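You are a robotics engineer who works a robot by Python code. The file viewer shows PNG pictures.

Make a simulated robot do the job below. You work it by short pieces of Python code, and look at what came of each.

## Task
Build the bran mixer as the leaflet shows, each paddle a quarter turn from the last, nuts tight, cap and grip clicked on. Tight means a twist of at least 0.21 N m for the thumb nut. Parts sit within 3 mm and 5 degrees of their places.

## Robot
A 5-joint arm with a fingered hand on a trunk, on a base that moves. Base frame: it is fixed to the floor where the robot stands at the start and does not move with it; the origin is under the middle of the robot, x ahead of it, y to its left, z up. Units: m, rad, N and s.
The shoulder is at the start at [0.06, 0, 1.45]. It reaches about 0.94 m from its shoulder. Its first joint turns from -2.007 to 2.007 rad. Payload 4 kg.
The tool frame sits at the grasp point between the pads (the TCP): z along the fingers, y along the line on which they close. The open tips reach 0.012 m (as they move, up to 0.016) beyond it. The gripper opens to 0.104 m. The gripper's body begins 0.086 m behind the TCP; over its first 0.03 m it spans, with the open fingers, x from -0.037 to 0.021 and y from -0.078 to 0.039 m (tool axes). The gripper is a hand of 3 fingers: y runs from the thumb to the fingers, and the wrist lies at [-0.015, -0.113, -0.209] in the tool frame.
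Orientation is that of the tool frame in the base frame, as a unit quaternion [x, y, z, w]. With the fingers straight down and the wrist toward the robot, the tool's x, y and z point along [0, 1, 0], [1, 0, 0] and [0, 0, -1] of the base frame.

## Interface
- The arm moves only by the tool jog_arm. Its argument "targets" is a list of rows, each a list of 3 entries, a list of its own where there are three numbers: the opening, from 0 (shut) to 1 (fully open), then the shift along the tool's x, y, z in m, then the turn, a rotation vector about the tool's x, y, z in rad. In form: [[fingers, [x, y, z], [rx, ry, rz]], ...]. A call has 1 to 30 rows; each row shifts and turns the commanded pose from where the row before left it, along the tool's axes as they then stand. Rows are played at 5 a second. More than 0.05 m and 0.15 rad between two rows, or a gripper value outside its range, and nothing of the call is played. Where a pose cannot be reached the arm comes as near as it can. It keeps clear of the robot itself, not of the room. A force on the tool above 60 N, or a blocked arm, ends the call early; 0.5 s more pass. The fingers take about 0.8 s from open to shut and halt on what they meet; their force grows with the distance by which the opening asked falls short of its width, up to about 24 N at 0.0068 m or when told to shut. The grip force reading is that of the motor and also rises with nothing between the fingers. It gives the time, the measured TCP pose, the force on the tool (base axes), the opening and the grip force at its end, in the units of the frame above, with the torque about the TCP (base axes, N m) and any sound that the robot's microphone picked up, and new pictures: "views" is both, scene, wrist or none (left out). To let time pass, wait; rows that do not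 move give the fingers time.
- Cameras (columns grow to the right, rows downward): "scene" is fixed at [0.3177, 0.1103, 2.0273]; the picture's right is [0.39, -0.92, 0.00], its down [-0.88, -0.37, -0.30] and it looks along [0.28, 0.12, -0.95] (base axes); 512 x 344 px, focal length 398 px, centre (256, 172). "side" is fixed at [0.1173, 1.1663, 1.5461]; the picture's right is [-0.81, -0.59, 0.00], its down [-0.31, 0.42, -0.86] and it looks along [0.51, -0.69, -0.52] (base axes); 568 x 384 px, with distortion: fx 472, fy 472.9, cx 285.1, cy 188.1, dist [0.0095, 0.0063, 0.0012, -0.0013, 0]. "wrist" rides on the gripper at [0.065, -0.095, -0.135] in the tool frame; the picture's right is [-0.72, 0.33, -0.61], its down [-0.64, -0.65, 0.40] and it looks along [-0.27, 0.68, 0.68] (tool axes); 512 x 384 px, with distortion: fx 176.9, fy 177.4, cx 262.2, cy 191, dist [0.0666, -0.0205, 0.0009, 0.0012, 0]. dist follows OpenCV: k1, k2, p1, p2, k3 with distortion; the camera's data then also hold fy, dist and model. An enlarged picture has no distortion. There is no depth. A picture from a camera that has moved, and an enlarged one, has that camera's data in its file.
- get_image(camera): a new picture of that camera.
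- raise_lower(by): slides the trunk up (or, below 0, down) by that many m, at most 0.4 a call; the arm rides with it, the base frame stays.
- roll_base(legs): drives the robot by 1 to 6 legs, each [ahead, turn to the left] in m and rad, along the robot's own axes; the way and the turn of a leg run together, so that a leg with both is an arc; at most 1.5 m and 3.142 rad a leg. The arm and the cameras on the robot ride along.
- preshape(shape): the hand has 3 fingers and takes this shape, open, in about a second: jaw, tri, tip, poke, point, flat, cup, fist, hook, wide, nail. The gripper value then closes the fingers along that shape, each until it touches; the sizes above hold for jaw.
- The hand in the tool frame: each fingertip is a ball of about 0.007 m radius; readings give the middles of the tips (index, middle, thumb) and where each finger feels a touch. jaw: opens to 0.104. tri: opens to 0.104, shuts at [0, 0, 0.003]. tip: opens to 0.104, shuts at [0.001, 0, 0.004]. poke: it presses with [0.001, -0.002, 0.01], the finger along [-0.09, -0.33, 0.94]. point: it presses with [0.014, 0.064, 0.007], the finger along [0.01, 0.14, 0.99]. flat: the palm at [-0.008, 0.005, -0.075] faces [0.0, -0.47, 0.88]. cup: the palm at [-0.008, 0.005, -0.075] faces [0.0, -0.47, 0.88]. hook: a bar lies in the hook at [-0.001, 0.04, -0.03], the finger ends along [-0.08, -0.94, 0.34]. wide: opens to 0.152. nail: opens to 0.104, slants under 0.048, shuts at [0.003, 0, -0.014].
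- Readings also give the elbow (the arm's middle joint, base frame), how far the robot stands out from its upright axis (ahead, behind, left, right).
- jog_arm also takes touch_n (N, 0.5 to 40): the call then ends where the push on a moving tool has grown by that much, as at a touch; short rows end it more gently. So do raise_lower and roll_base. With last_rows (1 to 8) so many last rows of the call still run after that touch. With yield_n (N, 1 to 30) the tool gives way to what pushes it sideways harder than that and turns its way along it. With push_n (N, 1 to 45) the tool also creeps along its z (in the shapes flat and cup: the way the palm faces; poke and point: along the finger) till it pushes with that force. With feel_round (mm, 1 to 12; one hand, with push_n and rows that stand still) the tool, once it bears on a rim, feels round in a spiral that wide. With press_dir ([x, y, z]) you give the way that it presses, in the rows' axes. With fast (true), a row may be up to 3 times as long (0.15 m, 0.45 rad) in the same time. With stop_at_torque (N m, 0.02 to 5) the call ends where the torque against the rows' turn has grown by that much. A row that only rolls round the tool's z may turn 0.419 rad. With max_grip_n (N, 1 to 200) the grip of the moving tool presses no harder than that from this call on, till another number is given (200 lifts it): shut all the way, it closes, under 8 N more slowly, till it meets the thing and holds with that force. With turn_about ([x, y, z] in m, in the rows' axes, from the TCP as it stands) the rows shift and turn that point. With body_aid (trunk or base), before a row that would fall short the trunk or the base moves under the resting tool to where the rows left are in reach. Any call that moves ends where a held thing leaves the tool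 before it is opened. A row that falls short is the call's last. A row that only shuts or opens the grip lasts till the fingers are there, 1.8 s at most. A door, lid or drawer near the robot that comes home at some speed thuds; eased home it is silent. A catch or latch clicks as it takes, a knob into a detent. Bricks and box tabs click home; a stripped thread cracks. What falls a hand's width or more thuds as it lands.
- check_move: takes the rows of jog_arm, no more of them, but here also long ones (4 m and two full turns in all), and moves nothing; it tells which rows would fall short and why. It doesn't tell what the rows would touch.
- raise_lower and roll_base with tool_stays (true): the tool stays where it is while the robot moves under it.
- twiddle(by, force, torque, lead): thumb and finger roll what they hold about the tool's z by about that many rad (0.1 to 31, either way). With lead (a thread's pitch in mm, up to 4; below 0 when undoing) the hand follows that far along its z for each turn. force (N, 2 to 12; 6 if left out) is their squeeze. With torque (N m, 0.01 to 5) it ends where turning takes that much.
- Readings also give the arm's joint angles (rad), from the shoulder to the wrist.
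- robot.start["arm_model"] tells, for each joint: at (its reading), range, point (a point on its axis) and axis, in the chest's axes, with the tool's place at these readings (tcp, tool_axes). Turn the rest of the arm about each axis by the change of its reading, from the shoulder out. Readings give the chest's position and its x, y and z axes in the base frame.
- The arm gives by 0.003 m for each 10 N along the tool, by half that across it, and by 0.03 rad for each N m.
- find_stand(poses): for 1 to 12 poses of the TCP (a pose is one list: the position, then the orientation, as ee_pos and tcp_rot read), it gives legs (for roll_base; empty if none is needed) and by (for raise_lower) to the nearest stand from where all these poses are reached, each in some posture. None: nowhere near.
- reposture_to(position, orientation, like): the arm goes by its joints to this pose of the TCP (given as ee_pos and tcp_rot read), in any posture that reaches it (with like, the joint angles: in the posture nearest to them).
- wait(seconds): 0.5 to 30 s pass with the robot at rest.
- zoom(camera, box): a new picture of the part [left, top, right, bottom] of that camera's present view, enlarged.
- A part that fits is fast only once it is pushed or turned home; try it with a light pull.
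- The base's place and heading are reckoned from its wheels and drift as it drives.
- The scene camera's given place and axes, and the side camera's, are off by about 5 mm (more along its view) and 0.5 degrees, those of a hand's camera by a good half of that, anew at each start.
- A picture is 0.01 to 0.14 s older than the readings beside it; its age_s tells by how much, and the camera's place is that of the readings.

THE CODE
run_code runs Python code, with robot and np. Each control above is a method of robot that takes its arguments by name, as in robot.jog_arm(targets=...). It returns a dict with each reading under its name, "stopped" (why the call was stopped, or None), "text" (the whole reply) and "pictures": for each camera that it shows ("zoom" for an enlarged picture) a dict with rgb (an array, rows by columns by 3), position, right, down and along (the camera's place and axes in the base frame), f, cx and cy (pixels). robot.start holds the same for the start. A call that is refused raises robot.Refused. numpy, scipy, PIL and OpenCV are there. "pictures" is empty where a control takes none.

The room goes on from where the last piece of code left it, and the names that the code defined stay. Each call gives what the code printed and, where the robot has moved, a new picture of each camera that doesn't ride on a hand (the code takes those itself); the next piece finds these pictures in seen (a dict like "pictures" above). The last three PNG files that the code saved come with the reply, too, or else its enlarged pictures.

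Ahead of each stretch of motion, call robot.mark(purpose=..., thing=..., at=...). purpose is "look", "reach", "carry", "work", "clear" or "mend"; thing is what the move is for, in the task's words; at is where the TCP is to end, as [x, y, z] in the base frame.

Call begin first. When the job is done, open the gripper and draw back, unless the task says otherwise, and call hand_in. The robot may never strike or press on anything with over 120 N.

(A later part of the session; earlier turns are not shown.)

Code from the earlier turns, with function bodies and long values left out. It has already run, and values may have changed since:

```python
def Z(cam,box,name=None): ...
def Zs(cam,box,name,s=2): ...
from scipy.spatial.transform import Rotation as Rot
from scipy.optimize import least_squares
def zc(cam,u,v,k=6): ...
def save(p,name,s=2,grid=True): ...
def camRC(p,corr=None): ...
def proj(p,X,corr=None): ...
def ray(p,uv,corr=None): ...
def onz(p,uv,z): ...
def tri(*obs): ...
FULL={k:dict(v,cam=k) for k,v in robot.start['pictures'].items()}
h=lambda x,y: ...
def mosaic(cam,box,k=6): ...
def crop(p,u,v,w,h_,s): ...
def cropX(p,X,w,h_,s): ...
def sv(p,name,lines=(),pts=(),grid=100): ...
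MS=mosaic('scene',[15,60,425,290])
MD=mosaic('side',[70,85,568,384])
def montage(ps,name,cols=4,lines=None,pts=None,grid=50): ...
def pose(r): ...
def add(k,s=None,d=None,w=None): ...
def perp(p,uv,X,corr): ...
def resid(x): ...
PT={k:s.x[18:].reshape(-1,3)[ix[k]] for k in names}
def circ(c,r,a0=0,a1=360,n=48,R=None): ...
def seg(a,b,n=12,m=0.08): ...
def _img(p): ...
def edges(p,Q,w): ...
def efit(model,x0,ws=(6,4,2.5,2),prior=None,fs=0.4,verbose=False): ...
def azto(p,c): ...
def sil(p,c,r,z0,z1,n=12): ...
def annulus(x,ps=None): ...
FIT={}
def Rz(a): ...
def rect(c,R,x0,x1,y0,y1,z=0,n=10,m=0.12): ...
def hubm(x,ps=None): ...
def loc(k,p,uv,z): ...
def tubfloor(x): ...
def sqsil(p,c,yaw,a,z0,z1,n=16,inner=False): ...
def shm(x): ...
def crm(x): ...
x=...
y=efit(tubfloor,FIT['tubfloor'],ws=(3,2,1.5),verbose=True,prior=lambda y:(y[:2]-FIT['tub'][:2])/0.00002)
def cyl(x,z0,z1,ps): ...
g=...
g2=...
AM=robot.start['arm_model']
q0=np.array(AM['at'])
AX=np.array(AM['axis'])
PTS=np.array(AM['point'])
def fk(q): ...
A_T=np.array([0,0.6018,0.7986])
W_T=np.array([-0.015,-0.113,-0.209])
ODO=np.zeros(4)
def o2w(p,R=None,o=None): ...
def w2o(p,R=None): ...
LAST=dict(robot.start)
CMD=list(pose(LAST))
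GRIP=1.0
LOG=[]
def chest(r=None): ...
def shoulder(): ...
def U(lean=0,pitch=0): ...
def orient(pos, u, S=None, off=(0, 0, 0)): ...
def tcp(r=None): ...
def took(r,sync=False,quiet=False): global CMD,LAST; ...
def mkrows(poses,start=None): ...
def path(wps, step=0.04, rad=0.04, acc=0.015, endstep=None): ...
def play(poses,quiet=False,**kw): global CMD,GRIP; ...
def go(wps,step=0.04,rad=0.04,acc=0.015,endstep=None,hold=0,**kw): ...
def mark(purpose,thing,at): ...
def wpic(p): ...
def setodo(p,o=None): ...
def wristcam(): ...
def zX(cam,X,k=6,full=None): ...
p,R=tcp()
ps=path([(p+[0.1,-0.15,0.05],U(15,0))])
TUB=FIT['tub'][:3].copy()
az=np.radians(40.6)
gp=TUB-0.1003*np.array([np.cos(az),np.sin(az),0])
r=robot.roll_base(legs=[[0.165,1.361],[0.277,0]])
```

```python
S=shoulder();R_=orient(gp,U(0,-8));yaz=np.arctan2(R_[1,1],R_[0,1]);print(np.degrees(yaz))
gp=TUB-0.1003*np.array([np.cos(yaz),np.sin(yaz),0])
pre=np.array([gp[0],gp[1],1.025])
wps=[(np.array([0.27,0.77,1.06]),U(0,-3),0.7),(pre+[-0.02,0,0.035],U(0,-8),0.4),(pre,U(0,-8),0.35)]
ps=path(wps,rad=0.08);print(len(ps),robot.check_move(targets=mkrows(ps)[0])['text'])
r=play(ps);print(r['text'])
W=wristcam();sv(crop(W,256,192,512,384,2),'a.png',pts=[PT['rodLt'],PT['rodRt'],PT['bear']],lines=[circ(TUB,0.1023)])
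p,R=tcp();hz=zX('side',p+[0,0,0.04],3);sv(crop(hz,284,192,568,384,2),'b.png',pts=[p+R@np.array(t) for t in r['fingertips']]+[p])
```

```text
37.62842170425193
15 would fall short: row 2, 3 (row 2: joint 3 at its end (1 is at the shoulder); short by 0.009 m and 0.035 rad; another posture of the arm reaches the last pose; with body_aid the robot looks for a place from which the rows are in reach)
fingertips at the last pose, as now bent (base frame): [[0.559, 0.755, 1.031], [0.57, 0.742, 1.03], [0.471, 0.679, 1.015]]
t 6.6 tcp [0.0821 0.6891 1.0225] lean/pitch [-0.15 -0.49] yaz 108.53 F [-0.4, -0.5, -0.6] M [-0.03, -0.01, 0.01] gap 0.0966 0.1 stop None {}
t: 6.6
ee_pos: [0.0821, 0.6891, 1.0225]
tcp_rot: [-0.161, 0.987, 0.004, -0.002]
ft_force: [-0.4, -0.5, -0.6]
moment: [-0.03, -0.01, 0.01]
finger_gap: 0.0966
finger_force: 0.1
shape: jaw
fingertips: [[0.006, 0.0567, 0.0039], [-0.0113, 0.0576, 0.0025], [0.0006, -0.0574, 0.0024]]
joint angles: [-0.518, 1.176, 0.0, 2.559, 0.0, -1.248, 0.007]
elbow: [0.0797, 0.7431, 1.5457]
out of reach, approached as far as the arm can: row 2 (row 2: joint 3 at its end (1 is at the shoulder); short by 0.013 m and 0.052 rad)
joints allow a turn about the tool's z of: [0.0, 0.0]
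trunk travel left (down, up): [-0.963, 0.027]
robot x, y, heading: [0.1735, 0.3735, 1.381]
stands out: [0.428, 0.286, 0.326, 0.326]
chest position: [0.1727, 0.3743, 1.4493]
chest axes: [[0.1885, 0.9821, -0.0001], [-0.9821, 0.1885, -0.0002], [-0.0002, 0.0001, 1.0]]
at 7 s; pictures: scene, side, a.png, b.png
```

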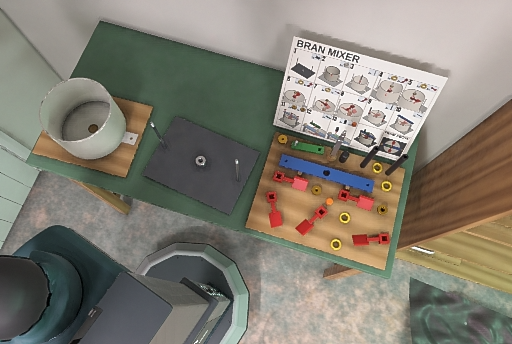

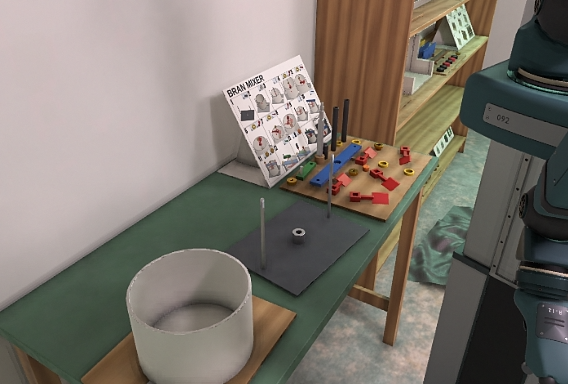

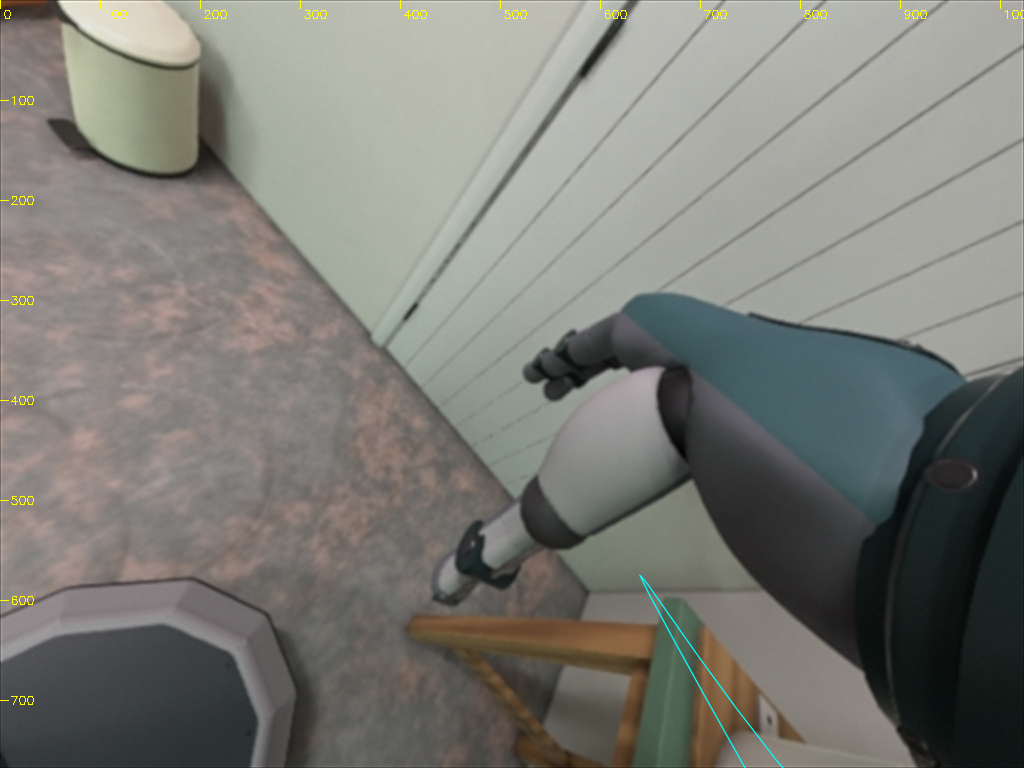

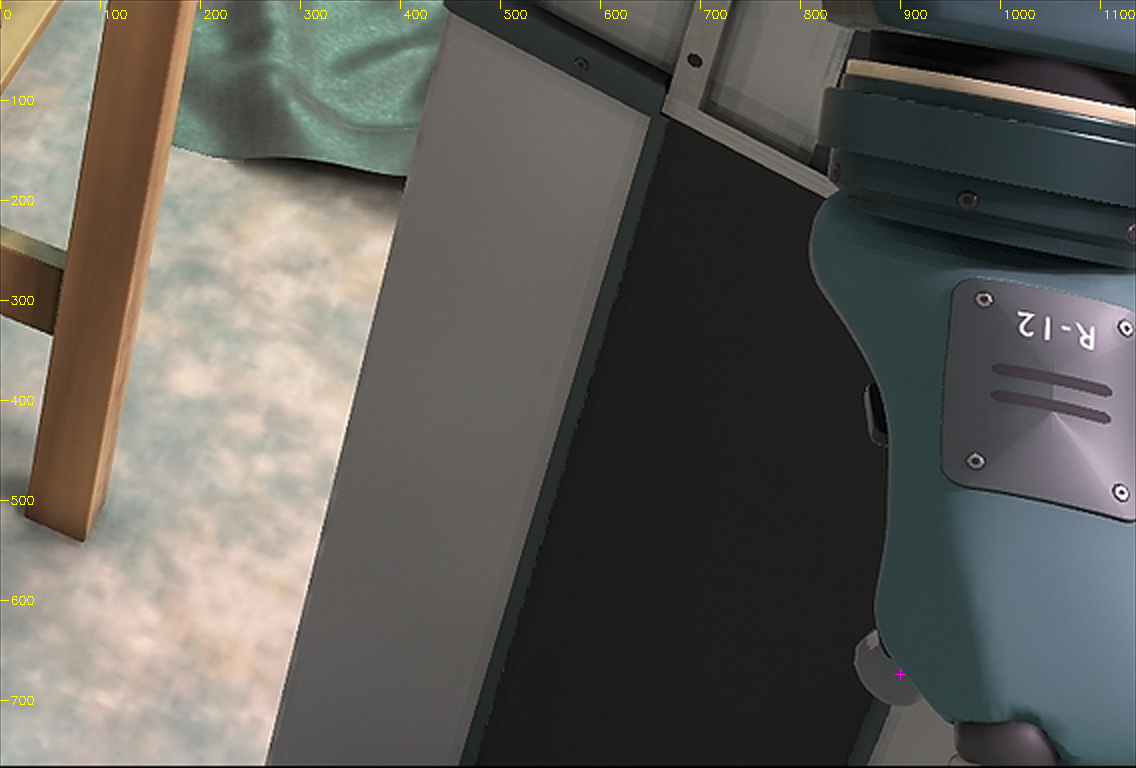

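```python
def play(poses,quiet=False,check=True,**kw):
    global CMD,GRIP
    for i in range(0,len(poses),30):
        rows,end=mkrows(poses[i:i+30])
        if check:
            t=robot.check_move(targets=rows)['text']
            if 'would fall short' in t: raise RuntimeError(t)
        r=robot.jog_arm(targets=rows,**kw);CMD=end;GRIP=rows[-1][0]
        short='out of reach' in r['text']
        took(r,quiet=quiet,sync=short)
        if short:print(r['text'])
        if r.get('stopped') or short:break
    return r
CMD=list(pose(LAST));GRIP=0.93
wps=[(np.array([0.24,0.82,1.055]),U(0,-3),0.7),(pre+[-0.02,0.01,0.035],U(0,-8),0.4),(pre,U(0,-8),0.35)]
r=go(wps,rad=0.1);print(r['text'])
W=wristcam();sv(crop(W,256,192,512,384,2),'a.png',pts=[PT['rodLt'],PT['rodRt'],PT['bear']],lines=[circ(TUB,0.1023)])
p,R=tcp();hz=zX('side',p+[0,0,0.04],3);sv(crop(hz,284,192,568,384,2),'b.png',pts=[p+R@np.array(t) for t in r['fingertips']]+[p])
```

```text
t 10.1 tcp [0.5182 0.7169 1.0242] lean/pitch [ 0.09 -7.7 ] yaz 38.16 F [0.4, 0.1, 0.1] M [0.0, -0.02, 0.0] gap 0.0372 0.1 stop None {}
t: 10.1
ee_pos: [0.5182, 0.7169, 1.0242]
tcp_rot: [0.436, 0.897, 0.06, 0.03]
ft_force: [0.4, 0.1, 0.1]
moment: [0.0, -0.02, 0.0]
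finger_gap: 0.0372
finger_force: 0.1
shape: jaw
fingertips: [[0.0053, 0.0249, 0.0036], [-0.0107, 0.0255, 0.0042], [0.0007, -0.0262, 0.0028]]
joint angles: [0.712, 1.096, 0.0, 2.213, 0.0, -0.946, 0.002]
elbow: [0.4367, 0.6304, 1.5716]
joints allow a turn about the tool's z of: [0.0, 0.0]
trunk travel left (down, up): [-0.963, 0.027]
robot x, y, heading: [0.1735, 0.3735, 1.381]
stands out: [0.446, 0.286, 0.326, 0.327]
chest position: [0.173, 0.3741, 1.4493]
chest axes: [[0.1885, 0.9821, 0.0], [-0.9821, 0.1885, 0.0], [0.0, 0.0, 1.0]]
at 10 s; pictures: scene, side, a.png, b.png
```

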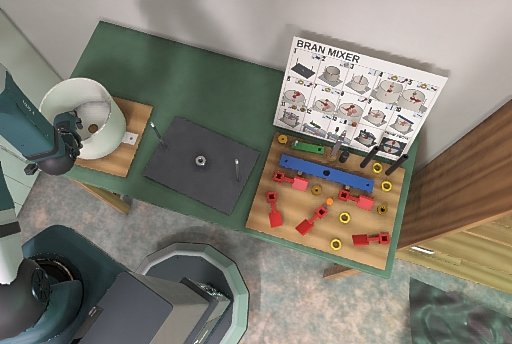

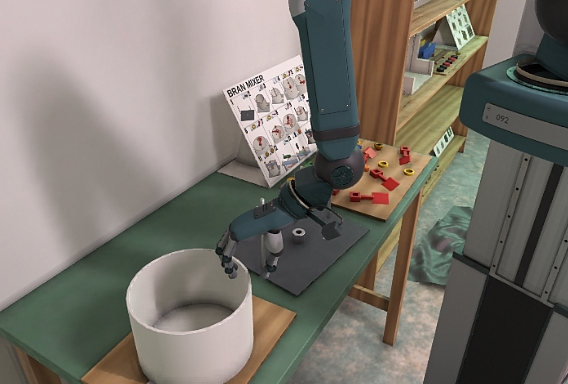

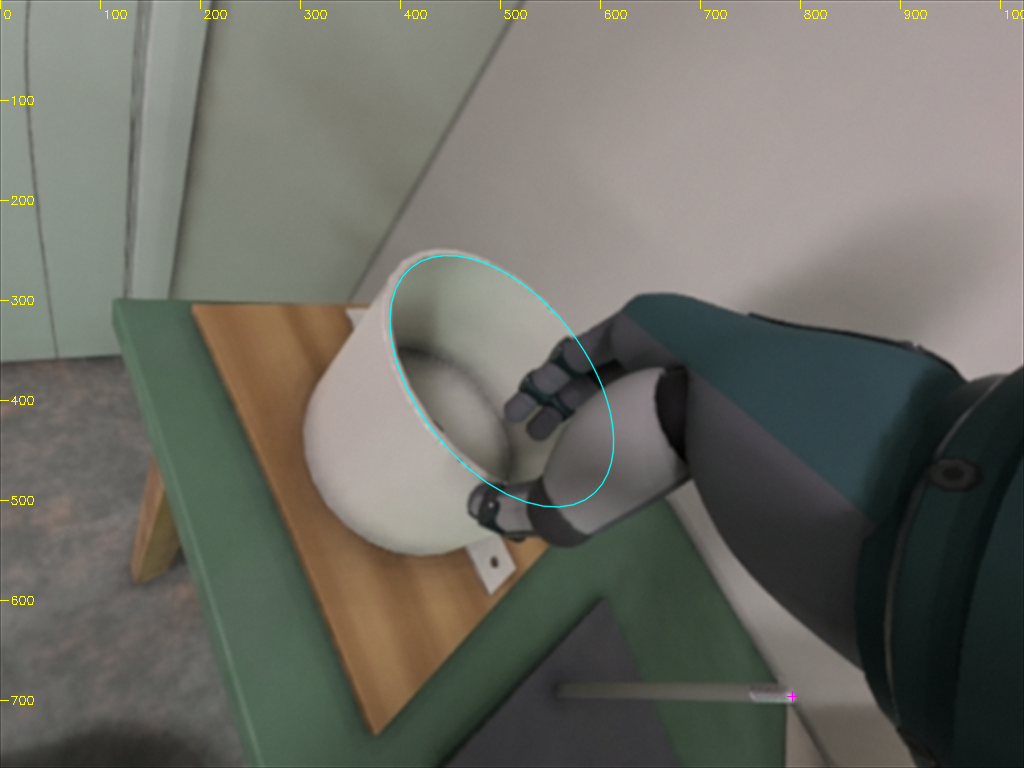

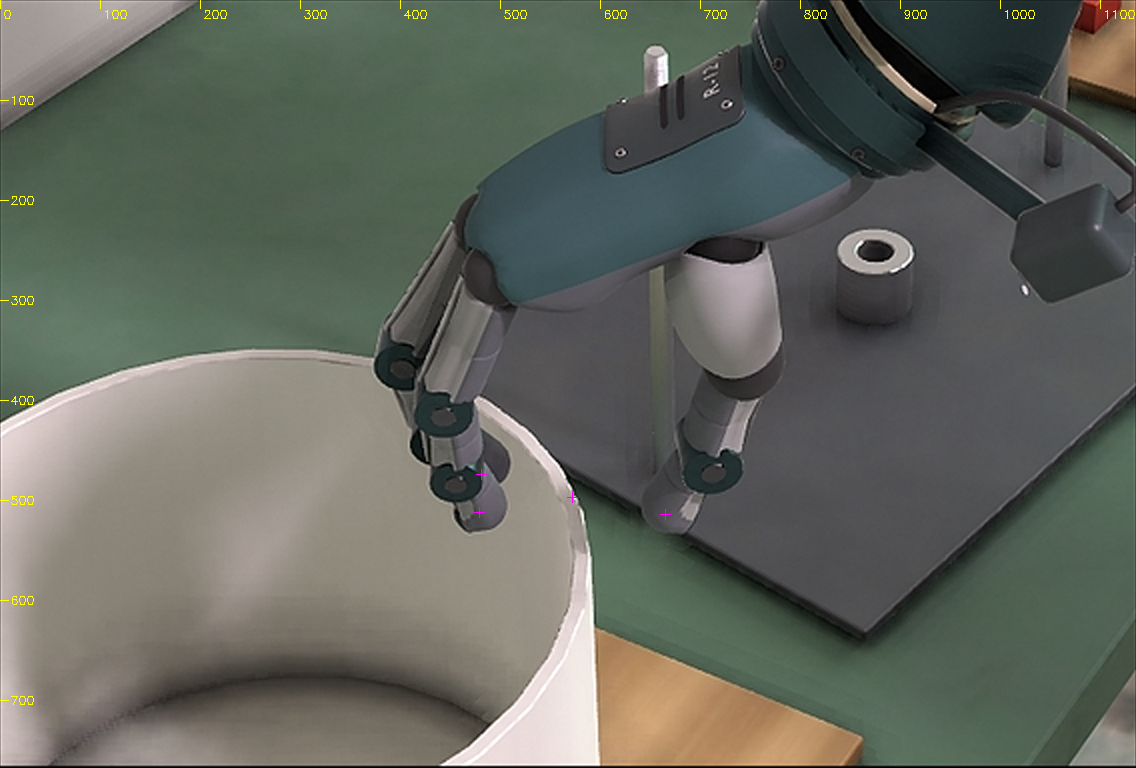

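```python
RODL=np.array([0.6313,0.5392,1.0376]);RODR=np.array([0.6217,0.2834,1.0376]);BEAR=FIT['bear'][:3].copy()
tf=FIT['tubfloor'];EAR=tf[:3]+Rz(tf[3])@[0.128,0,0]
def shiftpic(p,d,c):
    # camera pose after a small planar shift d=(dx,dy,dth,dz) about c
    q=dict(p);Q=Rz(d[2]);q['position']=Q@(p['position']-c)+c+[d[0],d[1],d[3]]
    for k in('right','down','along'):q[k]=Q@p[k]
    return q
LOCS=[]
def localize(items,x0=(0,0,0,0),sig=(0.01,0.01,0.02,0.001),ws=(10,6,3,2),apply=True,name='a.png',show=True):
    global ODO
    c=tcp()[0]
    for p,_ in items:_img(p)
    def m(d):
        out=[]
        for p,f in items:
            q=shiftpic(p,d,c);out+=[(q,Q) for Q in (f(q) if callable(f) else f)]
        return out
    d=efit(m,x0,ws=ws,prior=lambda d:np.array(d)/np.array(sig)*0.5,verbose=True)
    print('shift at tcp mm',d[[0,1,3]]*1000,'deg',np.degrees(d[2]).round(3))
    if show:
        ims=[]
        for p,f in items:
            q=shiftpic(p,d,c);ims.append(dict(q,rgb=sv(q,None,lines=(f(q) if callable(f) else f),grid=0)))
        montage(ims,name,cols=min(3,len(ims)),grid=0)
    if apply:
        Q=Rz(d[2]);t=Q@(np.array([ODO[0],ODO[1],ODO[3]])-c)+c+[d[0],d[1],d[3]]
        ODO=np.array([t[0],t[1],ODO[2]+d[2],t[2]])
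        for p,_ in items:setodo(p)
        LOCS.append((dict(LAST,pictures=None),items));print('ODO',ODO,'shoulder',shoulder())
    return d
def rodf(top,z0=0.90,z1=1.012): return lambda q:[Q for _,Q in sil(q,top,0.004,z0,z1,16)]+[circ(top,0.003,n=16)]
w1=zX('wrist',EAR,6,W);w2=zX('wrist',RODL-[0,0,0.02],6,W);w3=zX('wrist',TUB+[-0.06,0.05,0],3,W)
montage([w1,w2,w3],'a.png',cols=3,lines=[circ(EAR,0.0049),circ(TUB,0.1023,n=100),circ(TUB,0.0983,n=100)]+rodf(RODL)(w2))
```

```text
at 10 s; pictures: a.png
```

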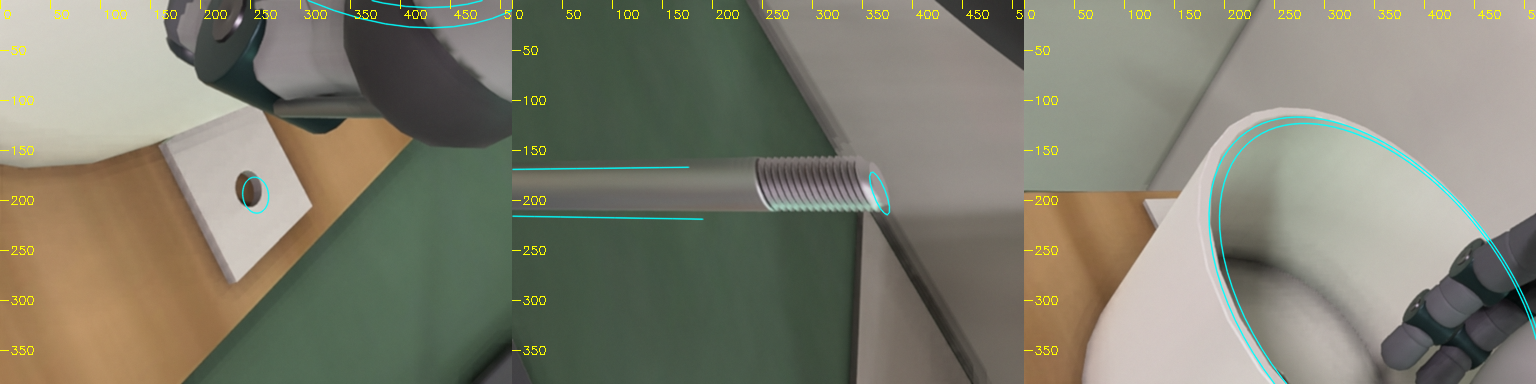

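```python
tf=FIT['tubfloor']
earL=[circ(EAR,0.0049,n=24)]+[rect(tf[:3],Rz(tf[3]),0.106,0.145,-0.0182,0.0182)[i] for i in(1,2)]
items=[(w1,earL),(w2,rodf(RODL,0.96,1.012)),(w3,[circ(TUB,0.1022,20,200,n=40)])]
d=localize(items,ws=(14,8,4,2),sig=(0.01,0.01,0.02,0.002),apply=False)
```

```text
med res px 0.37 inl 0.68
shift at tcp mm [ 0.4009 -2.552   1.1274] deg 0.221
at 10 s; pictures: a.png
```

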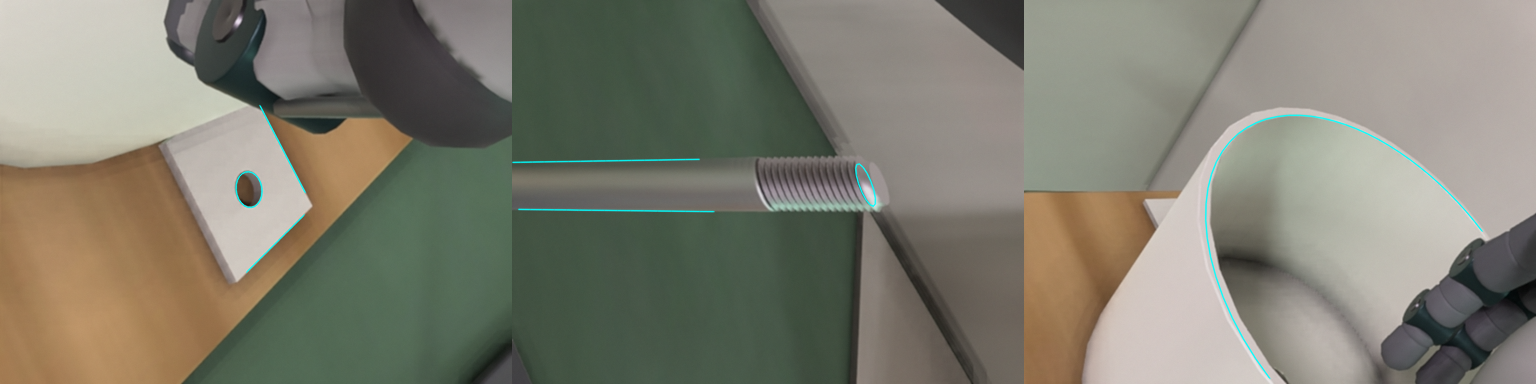

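```python
def init_pts(obs,sig=(0.01,0.01,0.02,0.002)):
    c=tcp()[0]
    f=lambda d:np.r_[np.concatenate([proj(shiftpic(p,d,c),X)-uv for p,uv,X in obs]),np.array(d)/sig]
    s=least_squares(f,np.zeros(4),x_scale=0.001);print('init',s.x,s.fun.round(1));return s.x
# rim tangent points: nearest model point to picked pixel, iterated
c=tcp()[0];RIM=circ(TUB,0.1022,n=720)
def f(d):
    r=list(proj(shiftpic(w1,d,c),EAR)-(248,189))+list(proj(shiftpic(w2,d,c),RODL)-(363,184))
    uv=proj(shiftpic(w3,d,c),RIM);r+=[uv[:,0].min()-178.5,uv[:,1].min()-107]
    return np.r_[r,np.array(d)/[0.01,0.01,0.02,0.003]]
s=least_squares(f,np.zeros(4),x_scale=0.001);print(s.x,s.fun)
d=localize(items,x0=s.x,ws=(3,2,1.5),sig=(0.01,0.01,0.02,0.002),apply=False)
p,R=tcp();hz=zX('side',p,6);hs=zX('scene',p,6);tp=[p+R@np.array(t) for t in LAST['fingertips']]
montage([crop(hz,284,192,400,300,2),crop(hs,256,172,400,300,2)],'b.png',cols=2,pts=tp)
```

```text
[ 0.0026 -0.0034  0.001  -0.0014] [-0.0139 -1.881   0.4457  0.4006 -0.9034  2.0707  0.2608 -0.3408  0.0514 -0.4543]
med res px 0.24 inl 0.87
shift at tcp mm [ 3.6495 -2.222  -1.9402] deg -0.412
at 10 s; pictures: a.png, b.png
```

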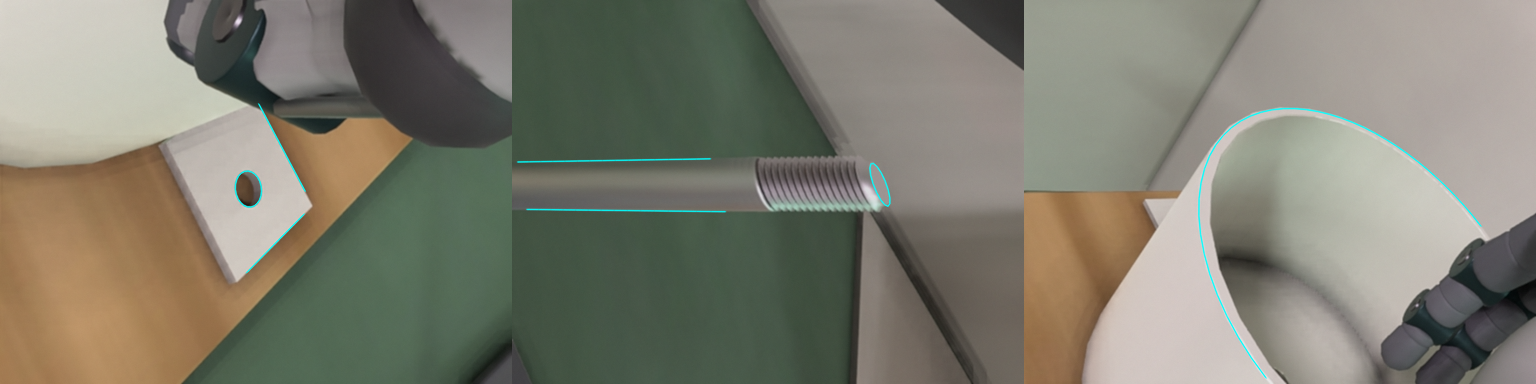

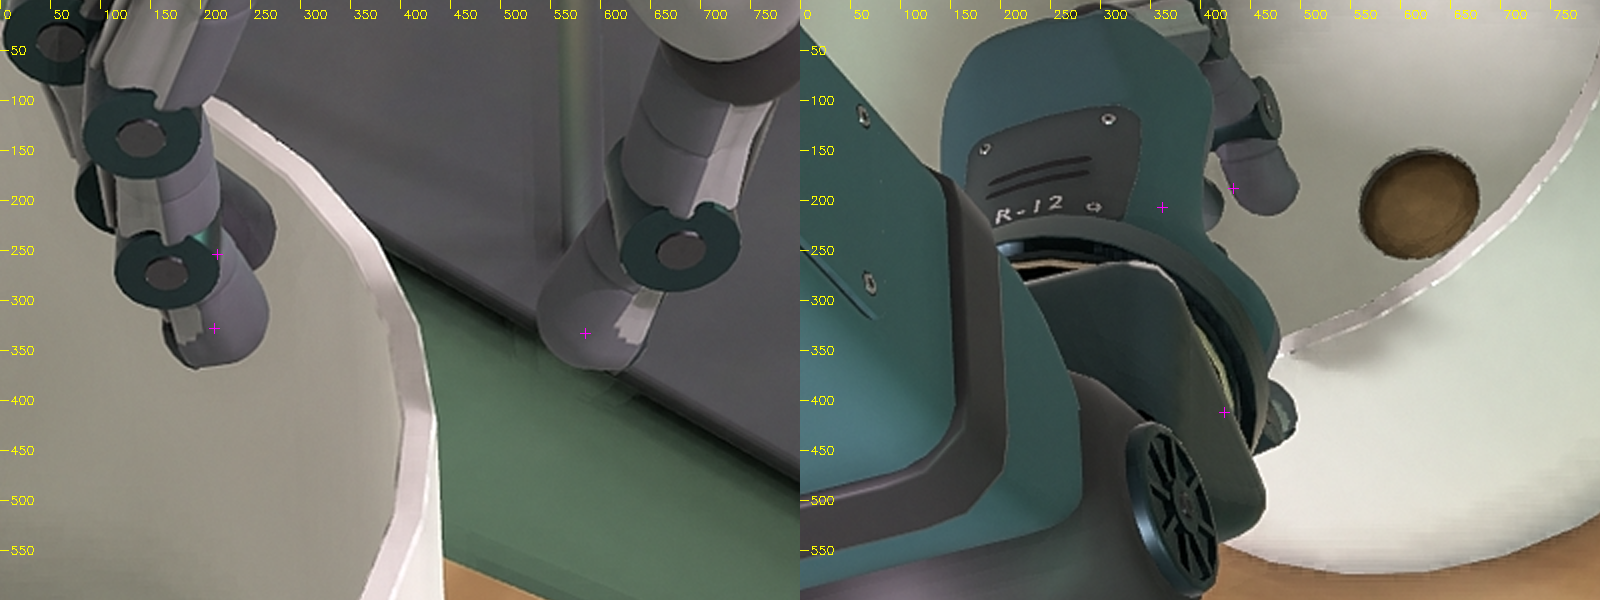

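```python
ODO=np.array([0.0032,-0.0035,0,-0.0017])
def tubgrip(depth,u):
    g=gp.copy();g[2]=TUB[2]-depth
    for _ in range(5):
        R_=orient(g,u);yaz=np.arctan2(R_[1,1],R_[0,1])
        d=np.array([np.cos(yaz),np.sin(yaz),0]);g=TUB-0.0997*d+0.001*R_[:,0];g[2]=TUB[2]-depth
    return g
g=tubgrip(0.055,U(0,-8));print(g)
mark('reach','tub',g)
r=go([(g+[0,0,0.06],U(0,-8),0.35),(g,U(0,-8),0.35)],step=0.02,acc=0.01,touch_n=4)
p,R=tcp();hz=zX('side',p+[0,0,0.04],4);sv(crop(hz,284,192,568,384,2),'b.png')
if not r['stopped']:
    r=play([(0,*o2w(*CMD))]*2);print(r['text'])
    hz=zX('side',p+[0,0,0.04],4);sv(crop(hz,284,192,568,384,2),'c.png')
    W=wristcam();w=zX('wrist',p+[0,0,0.02],3,W);sv(crop(w,256,192,512,384,2),'a.png')
```

```text
[0.5189 0.7149 0.9406]
t 13.8 tcp [0.5186 0.715  0.9388] lean/pitch [-0.07 -8.1 ] yaz 38.82 F [-0.1, -0.4, -0.4] M [-0.02, 0.02, 0.01] gap 0.0378 0.2 stop None {}
t 16.4 tcp [0.5192 0.714  0.9388] lean/pitch [ 0.08 -8.05] yaz 38.67 F [0.4, -0.5, -0.2] M [-0.03, -0.01, 0.0] gap 0.0 23.4 stop None {'touch': [[0.0073, 0.0019, 0.0024], [-0.0095, 0.0022, 0.0021], [0.0015, -0.0016, 0.0029]]}
t: 16.4
ee_pos: [0.516, 0.7175, 0.9405]
tcp_rot: [0.432, 0.899, 0.063, 0.031]
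ft_force: [0.4, -0.5, -0.2]
mean force: [0.32, 0.27, 0.25]
moment: [-0.03, -0.01, 0.0]
finger_gap: 0.0
finger_force: 23.4
shape: jaw
fingertips: [[0.0068, 0.0054, 0.0041], [-0.0104, 0.0073, 0.0025], [0.0009, -0.0068, 0.0015]]
touch: [[0.0073, 0.0019, 0.0024], [-0.0095, 0.0022, 0.0021], [0.0015, -0.0016, 0.0029]]
joint angles: [0.707, 1.356, 0.0, 2.021, 0.0, -1.023, -0.002]
elbow: [0.4484, 0.6456, 1.4855]
joints allow a turn about the tool's z of: [0.0, 0.0]
trunk travel left (down, up): [-0.963, 0.027]
robot x, y, heading: [0.1735, 0.3735, 1.381]
stands out: [0.434, 0.286, 0.326, 0.326]
chest position: [0.1731, 0.3743, 1.4493]
chest axes: [[0.1886, 0.9821, -0.0002], [-0.9821, 0.1886, 0.0001], [0.0001, 0.0001, 1.0]]
at 16 s; pictures: scene, side, b.png, c.png, a.png
```

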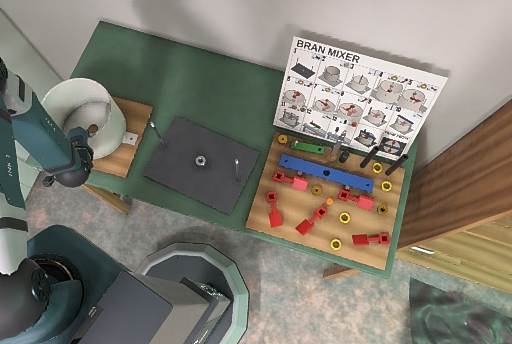

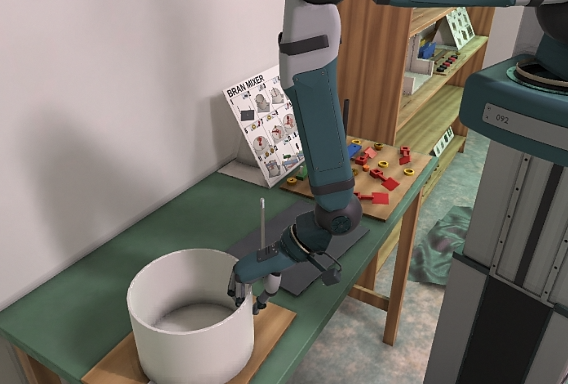

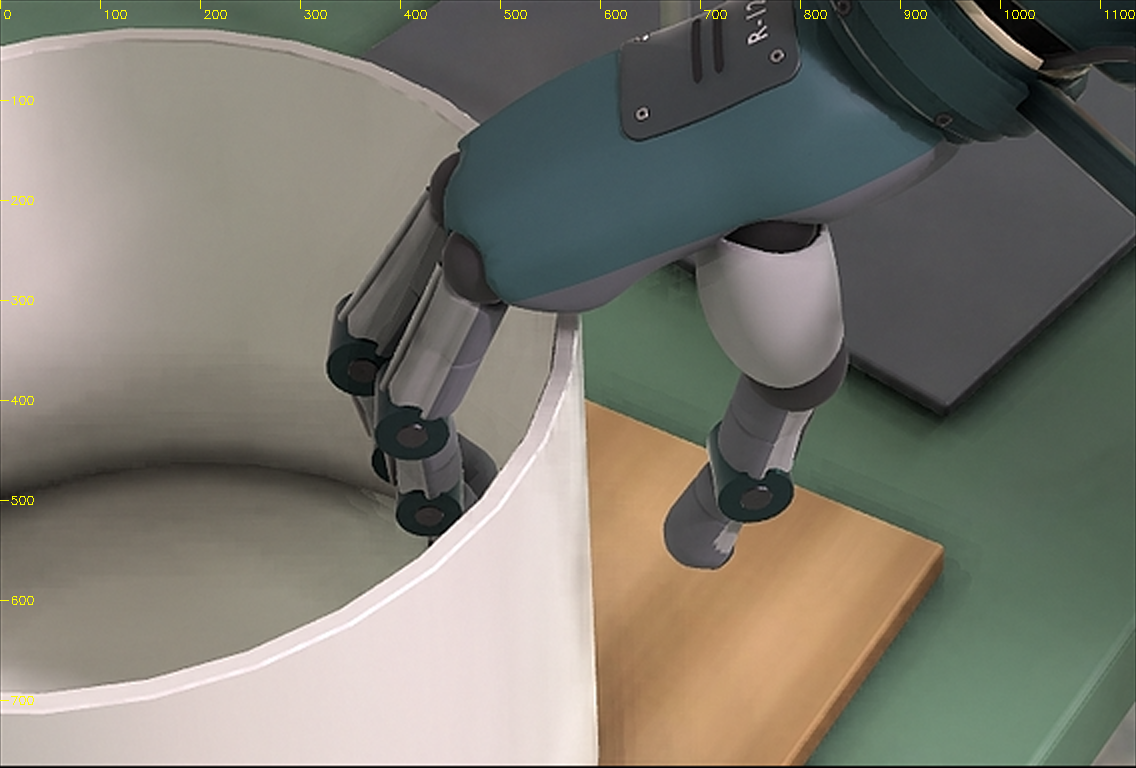

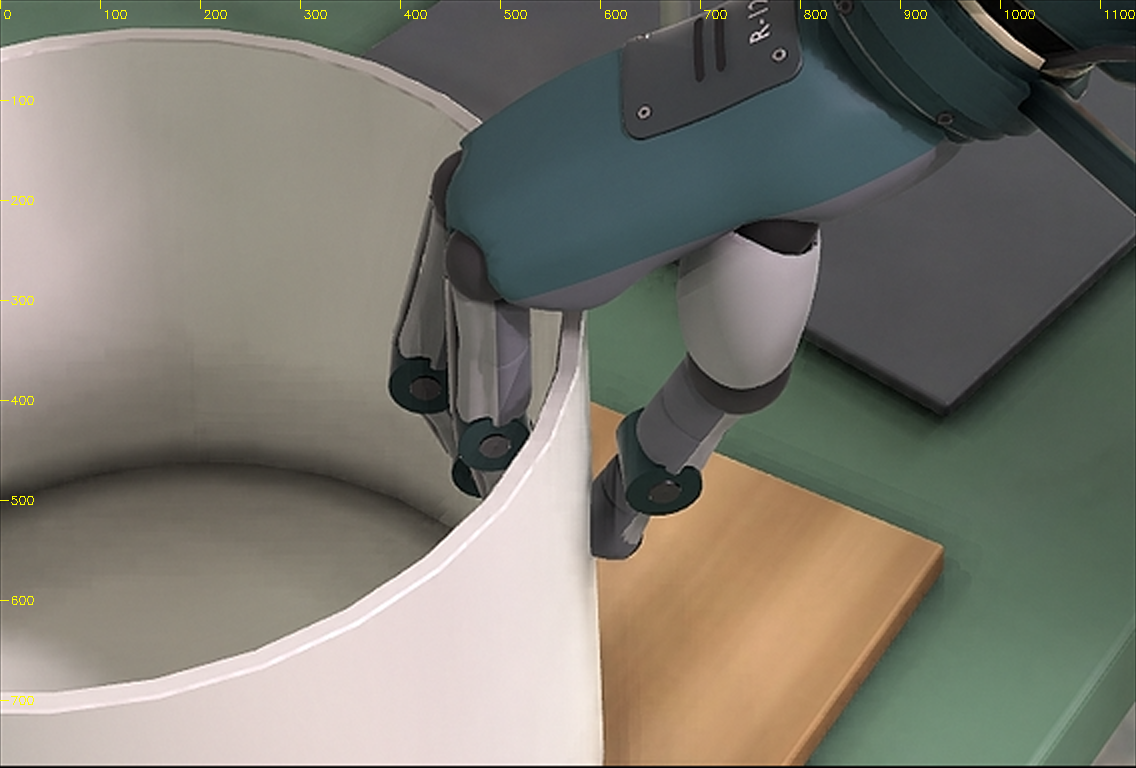

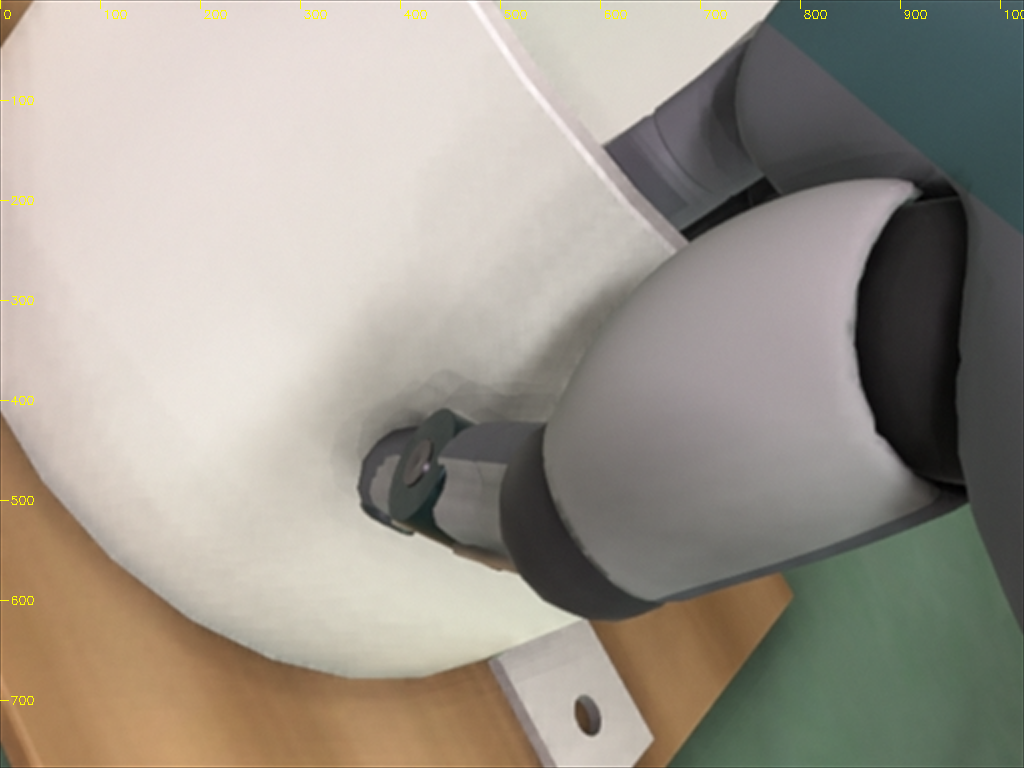

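```python
mark('carry','tub',[0.54,0.365,0.94])
pc,Rc=o2w(*CMD);G0=(tcp(),)
r=go([(pc+[0,0,0.05],U(0,-8),0)],step=0.015,acc=0.005,hold=2);print(r['text'])
p,R=tcp();hz=zX('side',p+[0.07,0.06,0.0],2);sv(crop(hz,284,192,568,384,2),'c.png')
```

```text
t 19.0 tcp [0.5198 0.7145 0.99  ] lean/pitch [ 0.12 -7.69] yaz 38.68 F [0.5, -0.1, -5.6] M [-0.32, 0.37, 0.02] gap 0.0002 24.3 stop None {'touch': [[0.0034, 0.0009, 0.0026], [-0.0123, 0.0029, 0.0019], [-0.0009, -0.0023, 0.0035]]}
t: 19.0
ee_pos: [0.5166, 0.718, 0.9917]
tcp_rot: [0.432, 0.899, 0.06, 0.03]
ft_force: [0.5, -0.1, -5.6]
mean force: [-0.05, 0.04, -5.19]
moment: [-0.32, 0.37, 0.02]
finger_gap: 0.0002
finger_force: 24.3
shape: jaw
fingertips: [[0.0029, 0.005, 0.0024], [-0.0115, 0.0083, 0.0042], [-0.0023, -0.007, 0.002]]
touch: [[0.0034, 0.0009, 0.0026], [-0.0123, 0.0029, 0.0019], [-0.0009, -0.0023, 0.0035]]
joint angles: [0.707, 1.197, 0.0, 2.145, 0.0, -0.983, -0.003]
elbow: [0.4449, 0.6367, 1.5397]
joints allow a turn about the tool's z of: [0.0, 0.0]
trunk travel left (down, up): [-0.963, 0.027]
robot x, y, heading: [0.1735, 0.3735, 1.381]
stands out: [0.435, 0.286, 0.326, 0.326]
chest position: [0.1745, 0.3748, 1.4492]
chest axes: [[0.1886, 0.9821, -0.0003], [-0.9821, 0.1886, 0.0003], [0.0003, 0.0003, 1.0]]
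at 19 s; pictures: scene, side, c.png
```

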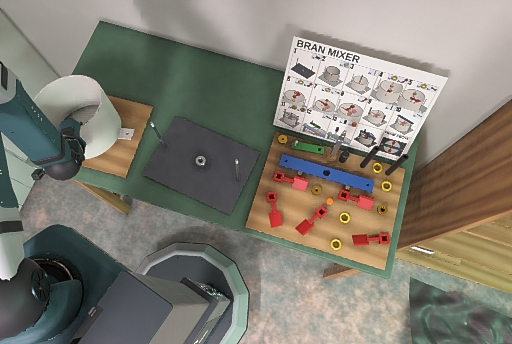

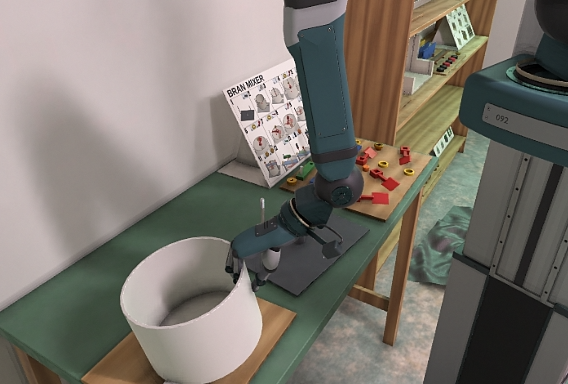

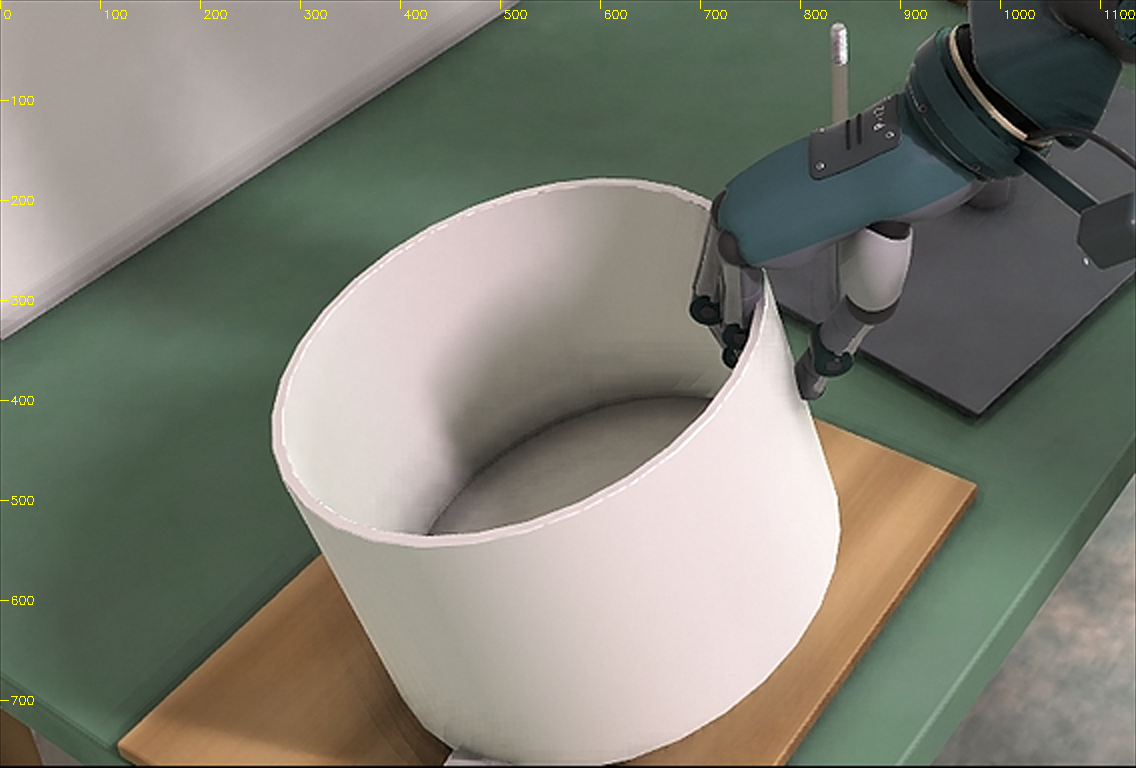

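```python
tf=FIT['tubfloor']
def poly(c,r,N,ph,R=np.eye(3),n=4,ks=None):
    V=[np.asarray(c)+R@[r*np.cos(ph+2*np.pi*k/N),r*np.sin(ph+2*np.pi*k/N),0] for k in range(N+1)]
    return [seg(V[k],V[k+1],n,0.15) for k in (ks if ks is not None else range(N))]
Q=circ(TUB,0.1023,n=721);e,n_,w_=edges(MD,Q,3);rr=np.array([np.linalg.norm(onz(MD,u,TUB[2])[:2]-TUB[:2]) for u in e])[:720]
aa=np.radians(np.arange(720)*0.5)
for N in(20,24,28,32):
    z=((rr-rr.mean())*np.exp(-1j*N*aa)).mean();print(N,abs(z)*2000,np.degrees(-np.angle(z)/N),(np.degrees(tf[3])%(360/N)))
def tubT(x): return x[:3],Rot.from_rotvec(x[3:6]).as_matrix()@Rz(tf[3])
x=efit(lambda x:[(p,Q) for p in(MS,MD) for r in x[3:5] for Q in poly(x[:3],r,24,tf[3])],[*TUB,0.103,0.099],ws=(2,1.5),verbose=True);print(x)
ms=zX('scene',[0.59,0.70,0.96],3);ms2=zX('scene',[0.60,0.65,0.9],6);W=wristcam();w1=zX('wrist',[0.60,0.65,0.9],6,W)
montage([crop(ms,256,172,512,344,1.5),crop(ms2,256,172,512,344,1.5),crop(w1,256,192,512,384,1.5),crop(W,256,192,512,384,1.5)],'a.png',cols=2)
```

```text
20 0.0302020162112107 4.069347270593718 7.5129277836641535
24 0.024107893498045305 -2.2461766552329285 7.5129277836641535
28 0.03387431882732038 -1.5110708866295306 7.512927783664157
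32 0.15468744605182097 -4.122095924702986 7.5129277836641535
med res px 0.58 inl 0.59
[0.5973 0.7765 0.9955 0.1032 0.0989]
at 19 s; pictures: a.png
```

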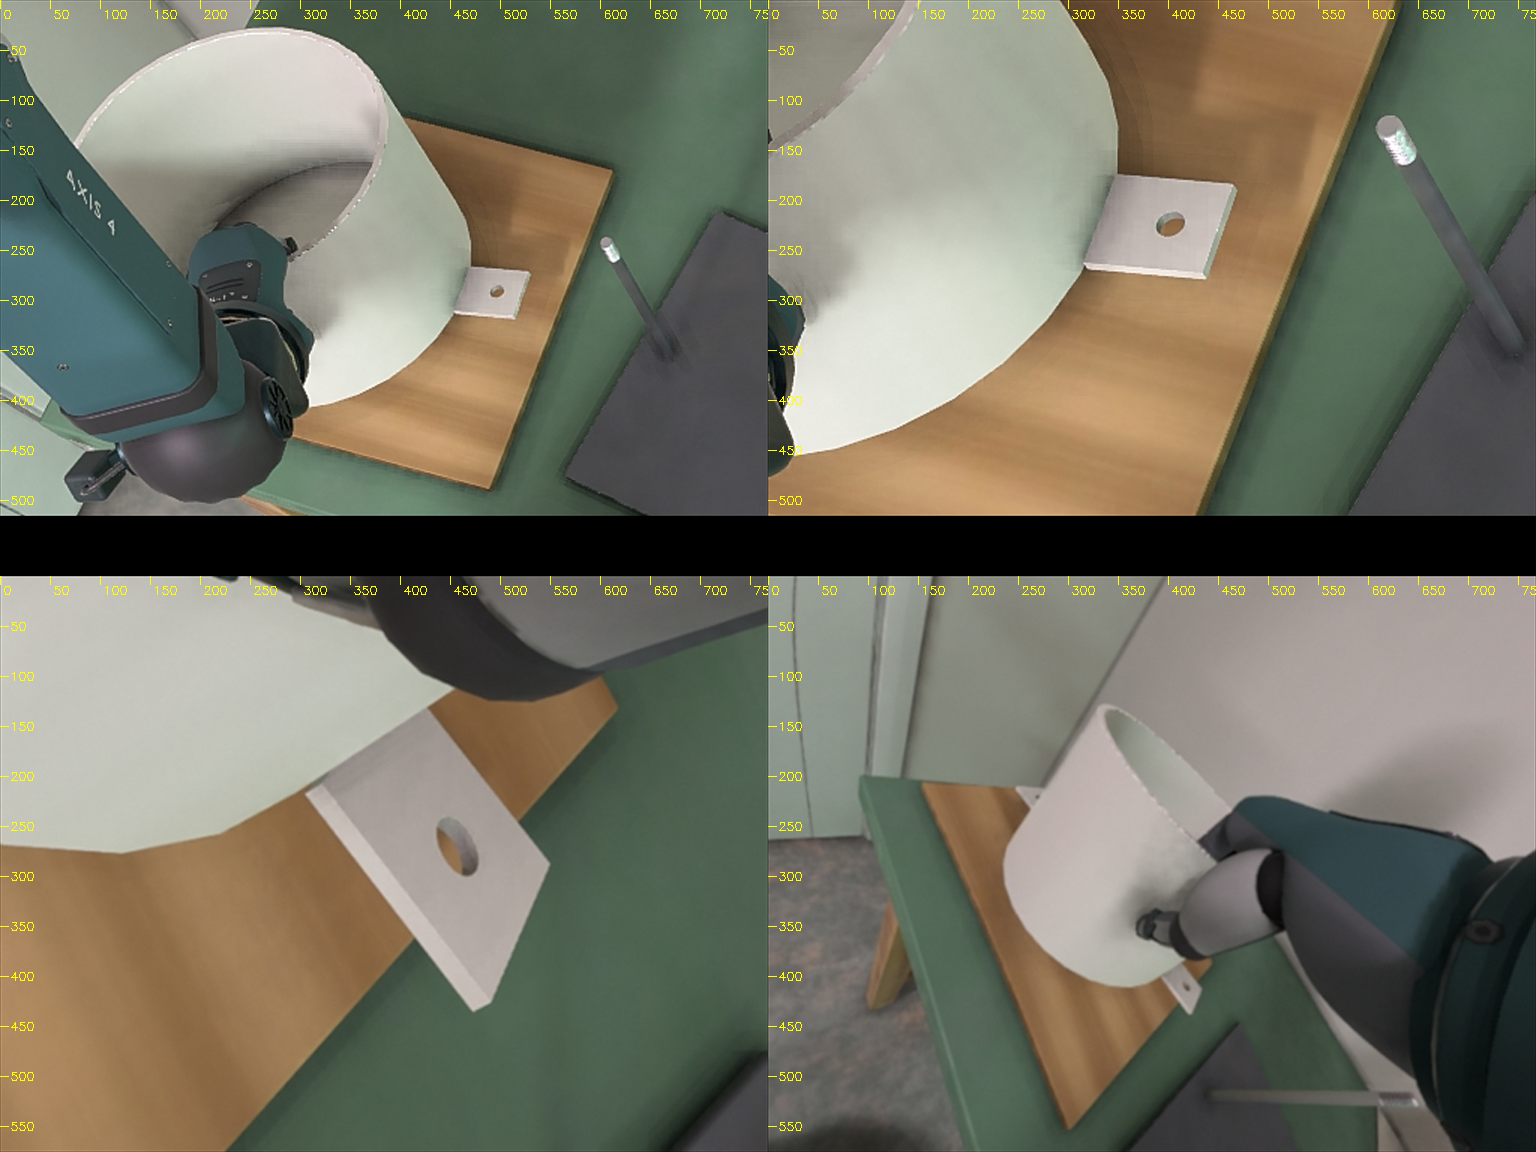

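```python
HT=0.9955-0.8608
def TR(x,R0): return np.array(x[:3]),Rot.from_rotvec(x[3:6]).as_matrix()@R0
def vis(p,c,R):  # camera position in the part's frame
    return (camRC(p)[1]-c)@R
def tubrim(c,R,ks=None,inner=True):
    t=c+R@[0,0,HT];return poly(t,0.1026,32,0,R,3,ks)+(poly(t,0.0986,32,0,R,3,ks) if inner else [])
def ear(c,R,s):
    Rr=R@Rz(0 if s>0 else np.pi);return [circ(c+Rr@[0.128,0,0],0.0049,n=24,R=R)]+rect(c,Rr,0.106,0.145,-0.0182,0.0182)[:3]
p,R=tcp();d=np.array([np.cos(np.radians(38.7)),np.sin(np.radians(38.7)),0]);Rt=Rot.from_rotvec(np.cross([0,0,1],d)*np.radians(10)).as_matrix()
c0=p+Rt@(tf[:3]-G0[0][0]);R0t=Rt@Rz(tf[3])
sd=zX('side',c0+R0t@[0,0,HT],3)
wl=zc('wrist',271/1.5,220/1.5,6);wl=wpic(wl)
obs=[(ms2,(402/1.5,224/1.5),1),(w1,(457/1.5,270/1.5),1),(W,(271/1.5,220.5/1.5),-1)]
def f(x):
    c,R=TR(x,R0t);r=[(proj(p,c+R@[0.128*s,0,0])-uv)*(6 if p is W else 1) for p,uv,s in obs]
    Q=circ(c+R@[0,0,HT],0.1024,n=720,R=R);u=proj(hz,Q);r.append((np.array([u[:,0].min(),u[:,1].min(),u[:,1].max()])-np.array([272,177.5,548])/2)*3)
    u=proj(ms,Q);r.append((np.array([u[:,0].max(),u[:,1].min()])-np.array([387,28])/1.5)*2)
    return np.concatenate(r)
s=least_squares(f,[*c0,0,0,0],x_scale=0.001);print(s.x,s.fun.round(1))
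def m(x):
    c,R=TR(x,R0t)
    return [(q,Q) for q in(sd,ms) for Q in tubrim(c,R)]+[(q,Q) for q in(ms2,) for Q in ear(c,R,1)]
x=efit(m,s.x,ws=(2,1.5),verbose=True);c,Rt=TR(x,R0t);print(c,Rt)
L=tubrim(c,Rt)+ear(c,Rt,1)+ear(c,Rt,-1)
montage([sd,ms,ms2,w1,wl],'a.png',cols=3,lines=L,grid=0)
p,R=tcp();HC=R.T@(c-p);HR=R.T@Rt;u=-HR[:,2];print(HC,np.degrees([np.arctan2(u[0],u[2]),np.arcsin(u[1])]))
```

```text
[ 0.5764  0.7705  0.8936 -0.0214  0.0205  0.1343] [-2.6  0.3 -0.1 -1.4  0.3  3.2  0.3  2.8 -3.6 -3.1  0.9]
med res px 0.19 inl 0.84
[0.5788 0.7698 0.8926] [[ 0.2573  0.9574  0.1313]
 [-0.96    0.2376  0.1483]
 [ 0.1108 -0.1642  0.9802]]
[0.0066 0.0668 0.1073] [ -1.9241 -18.9454]
at 19 s; pictures: a.png
```

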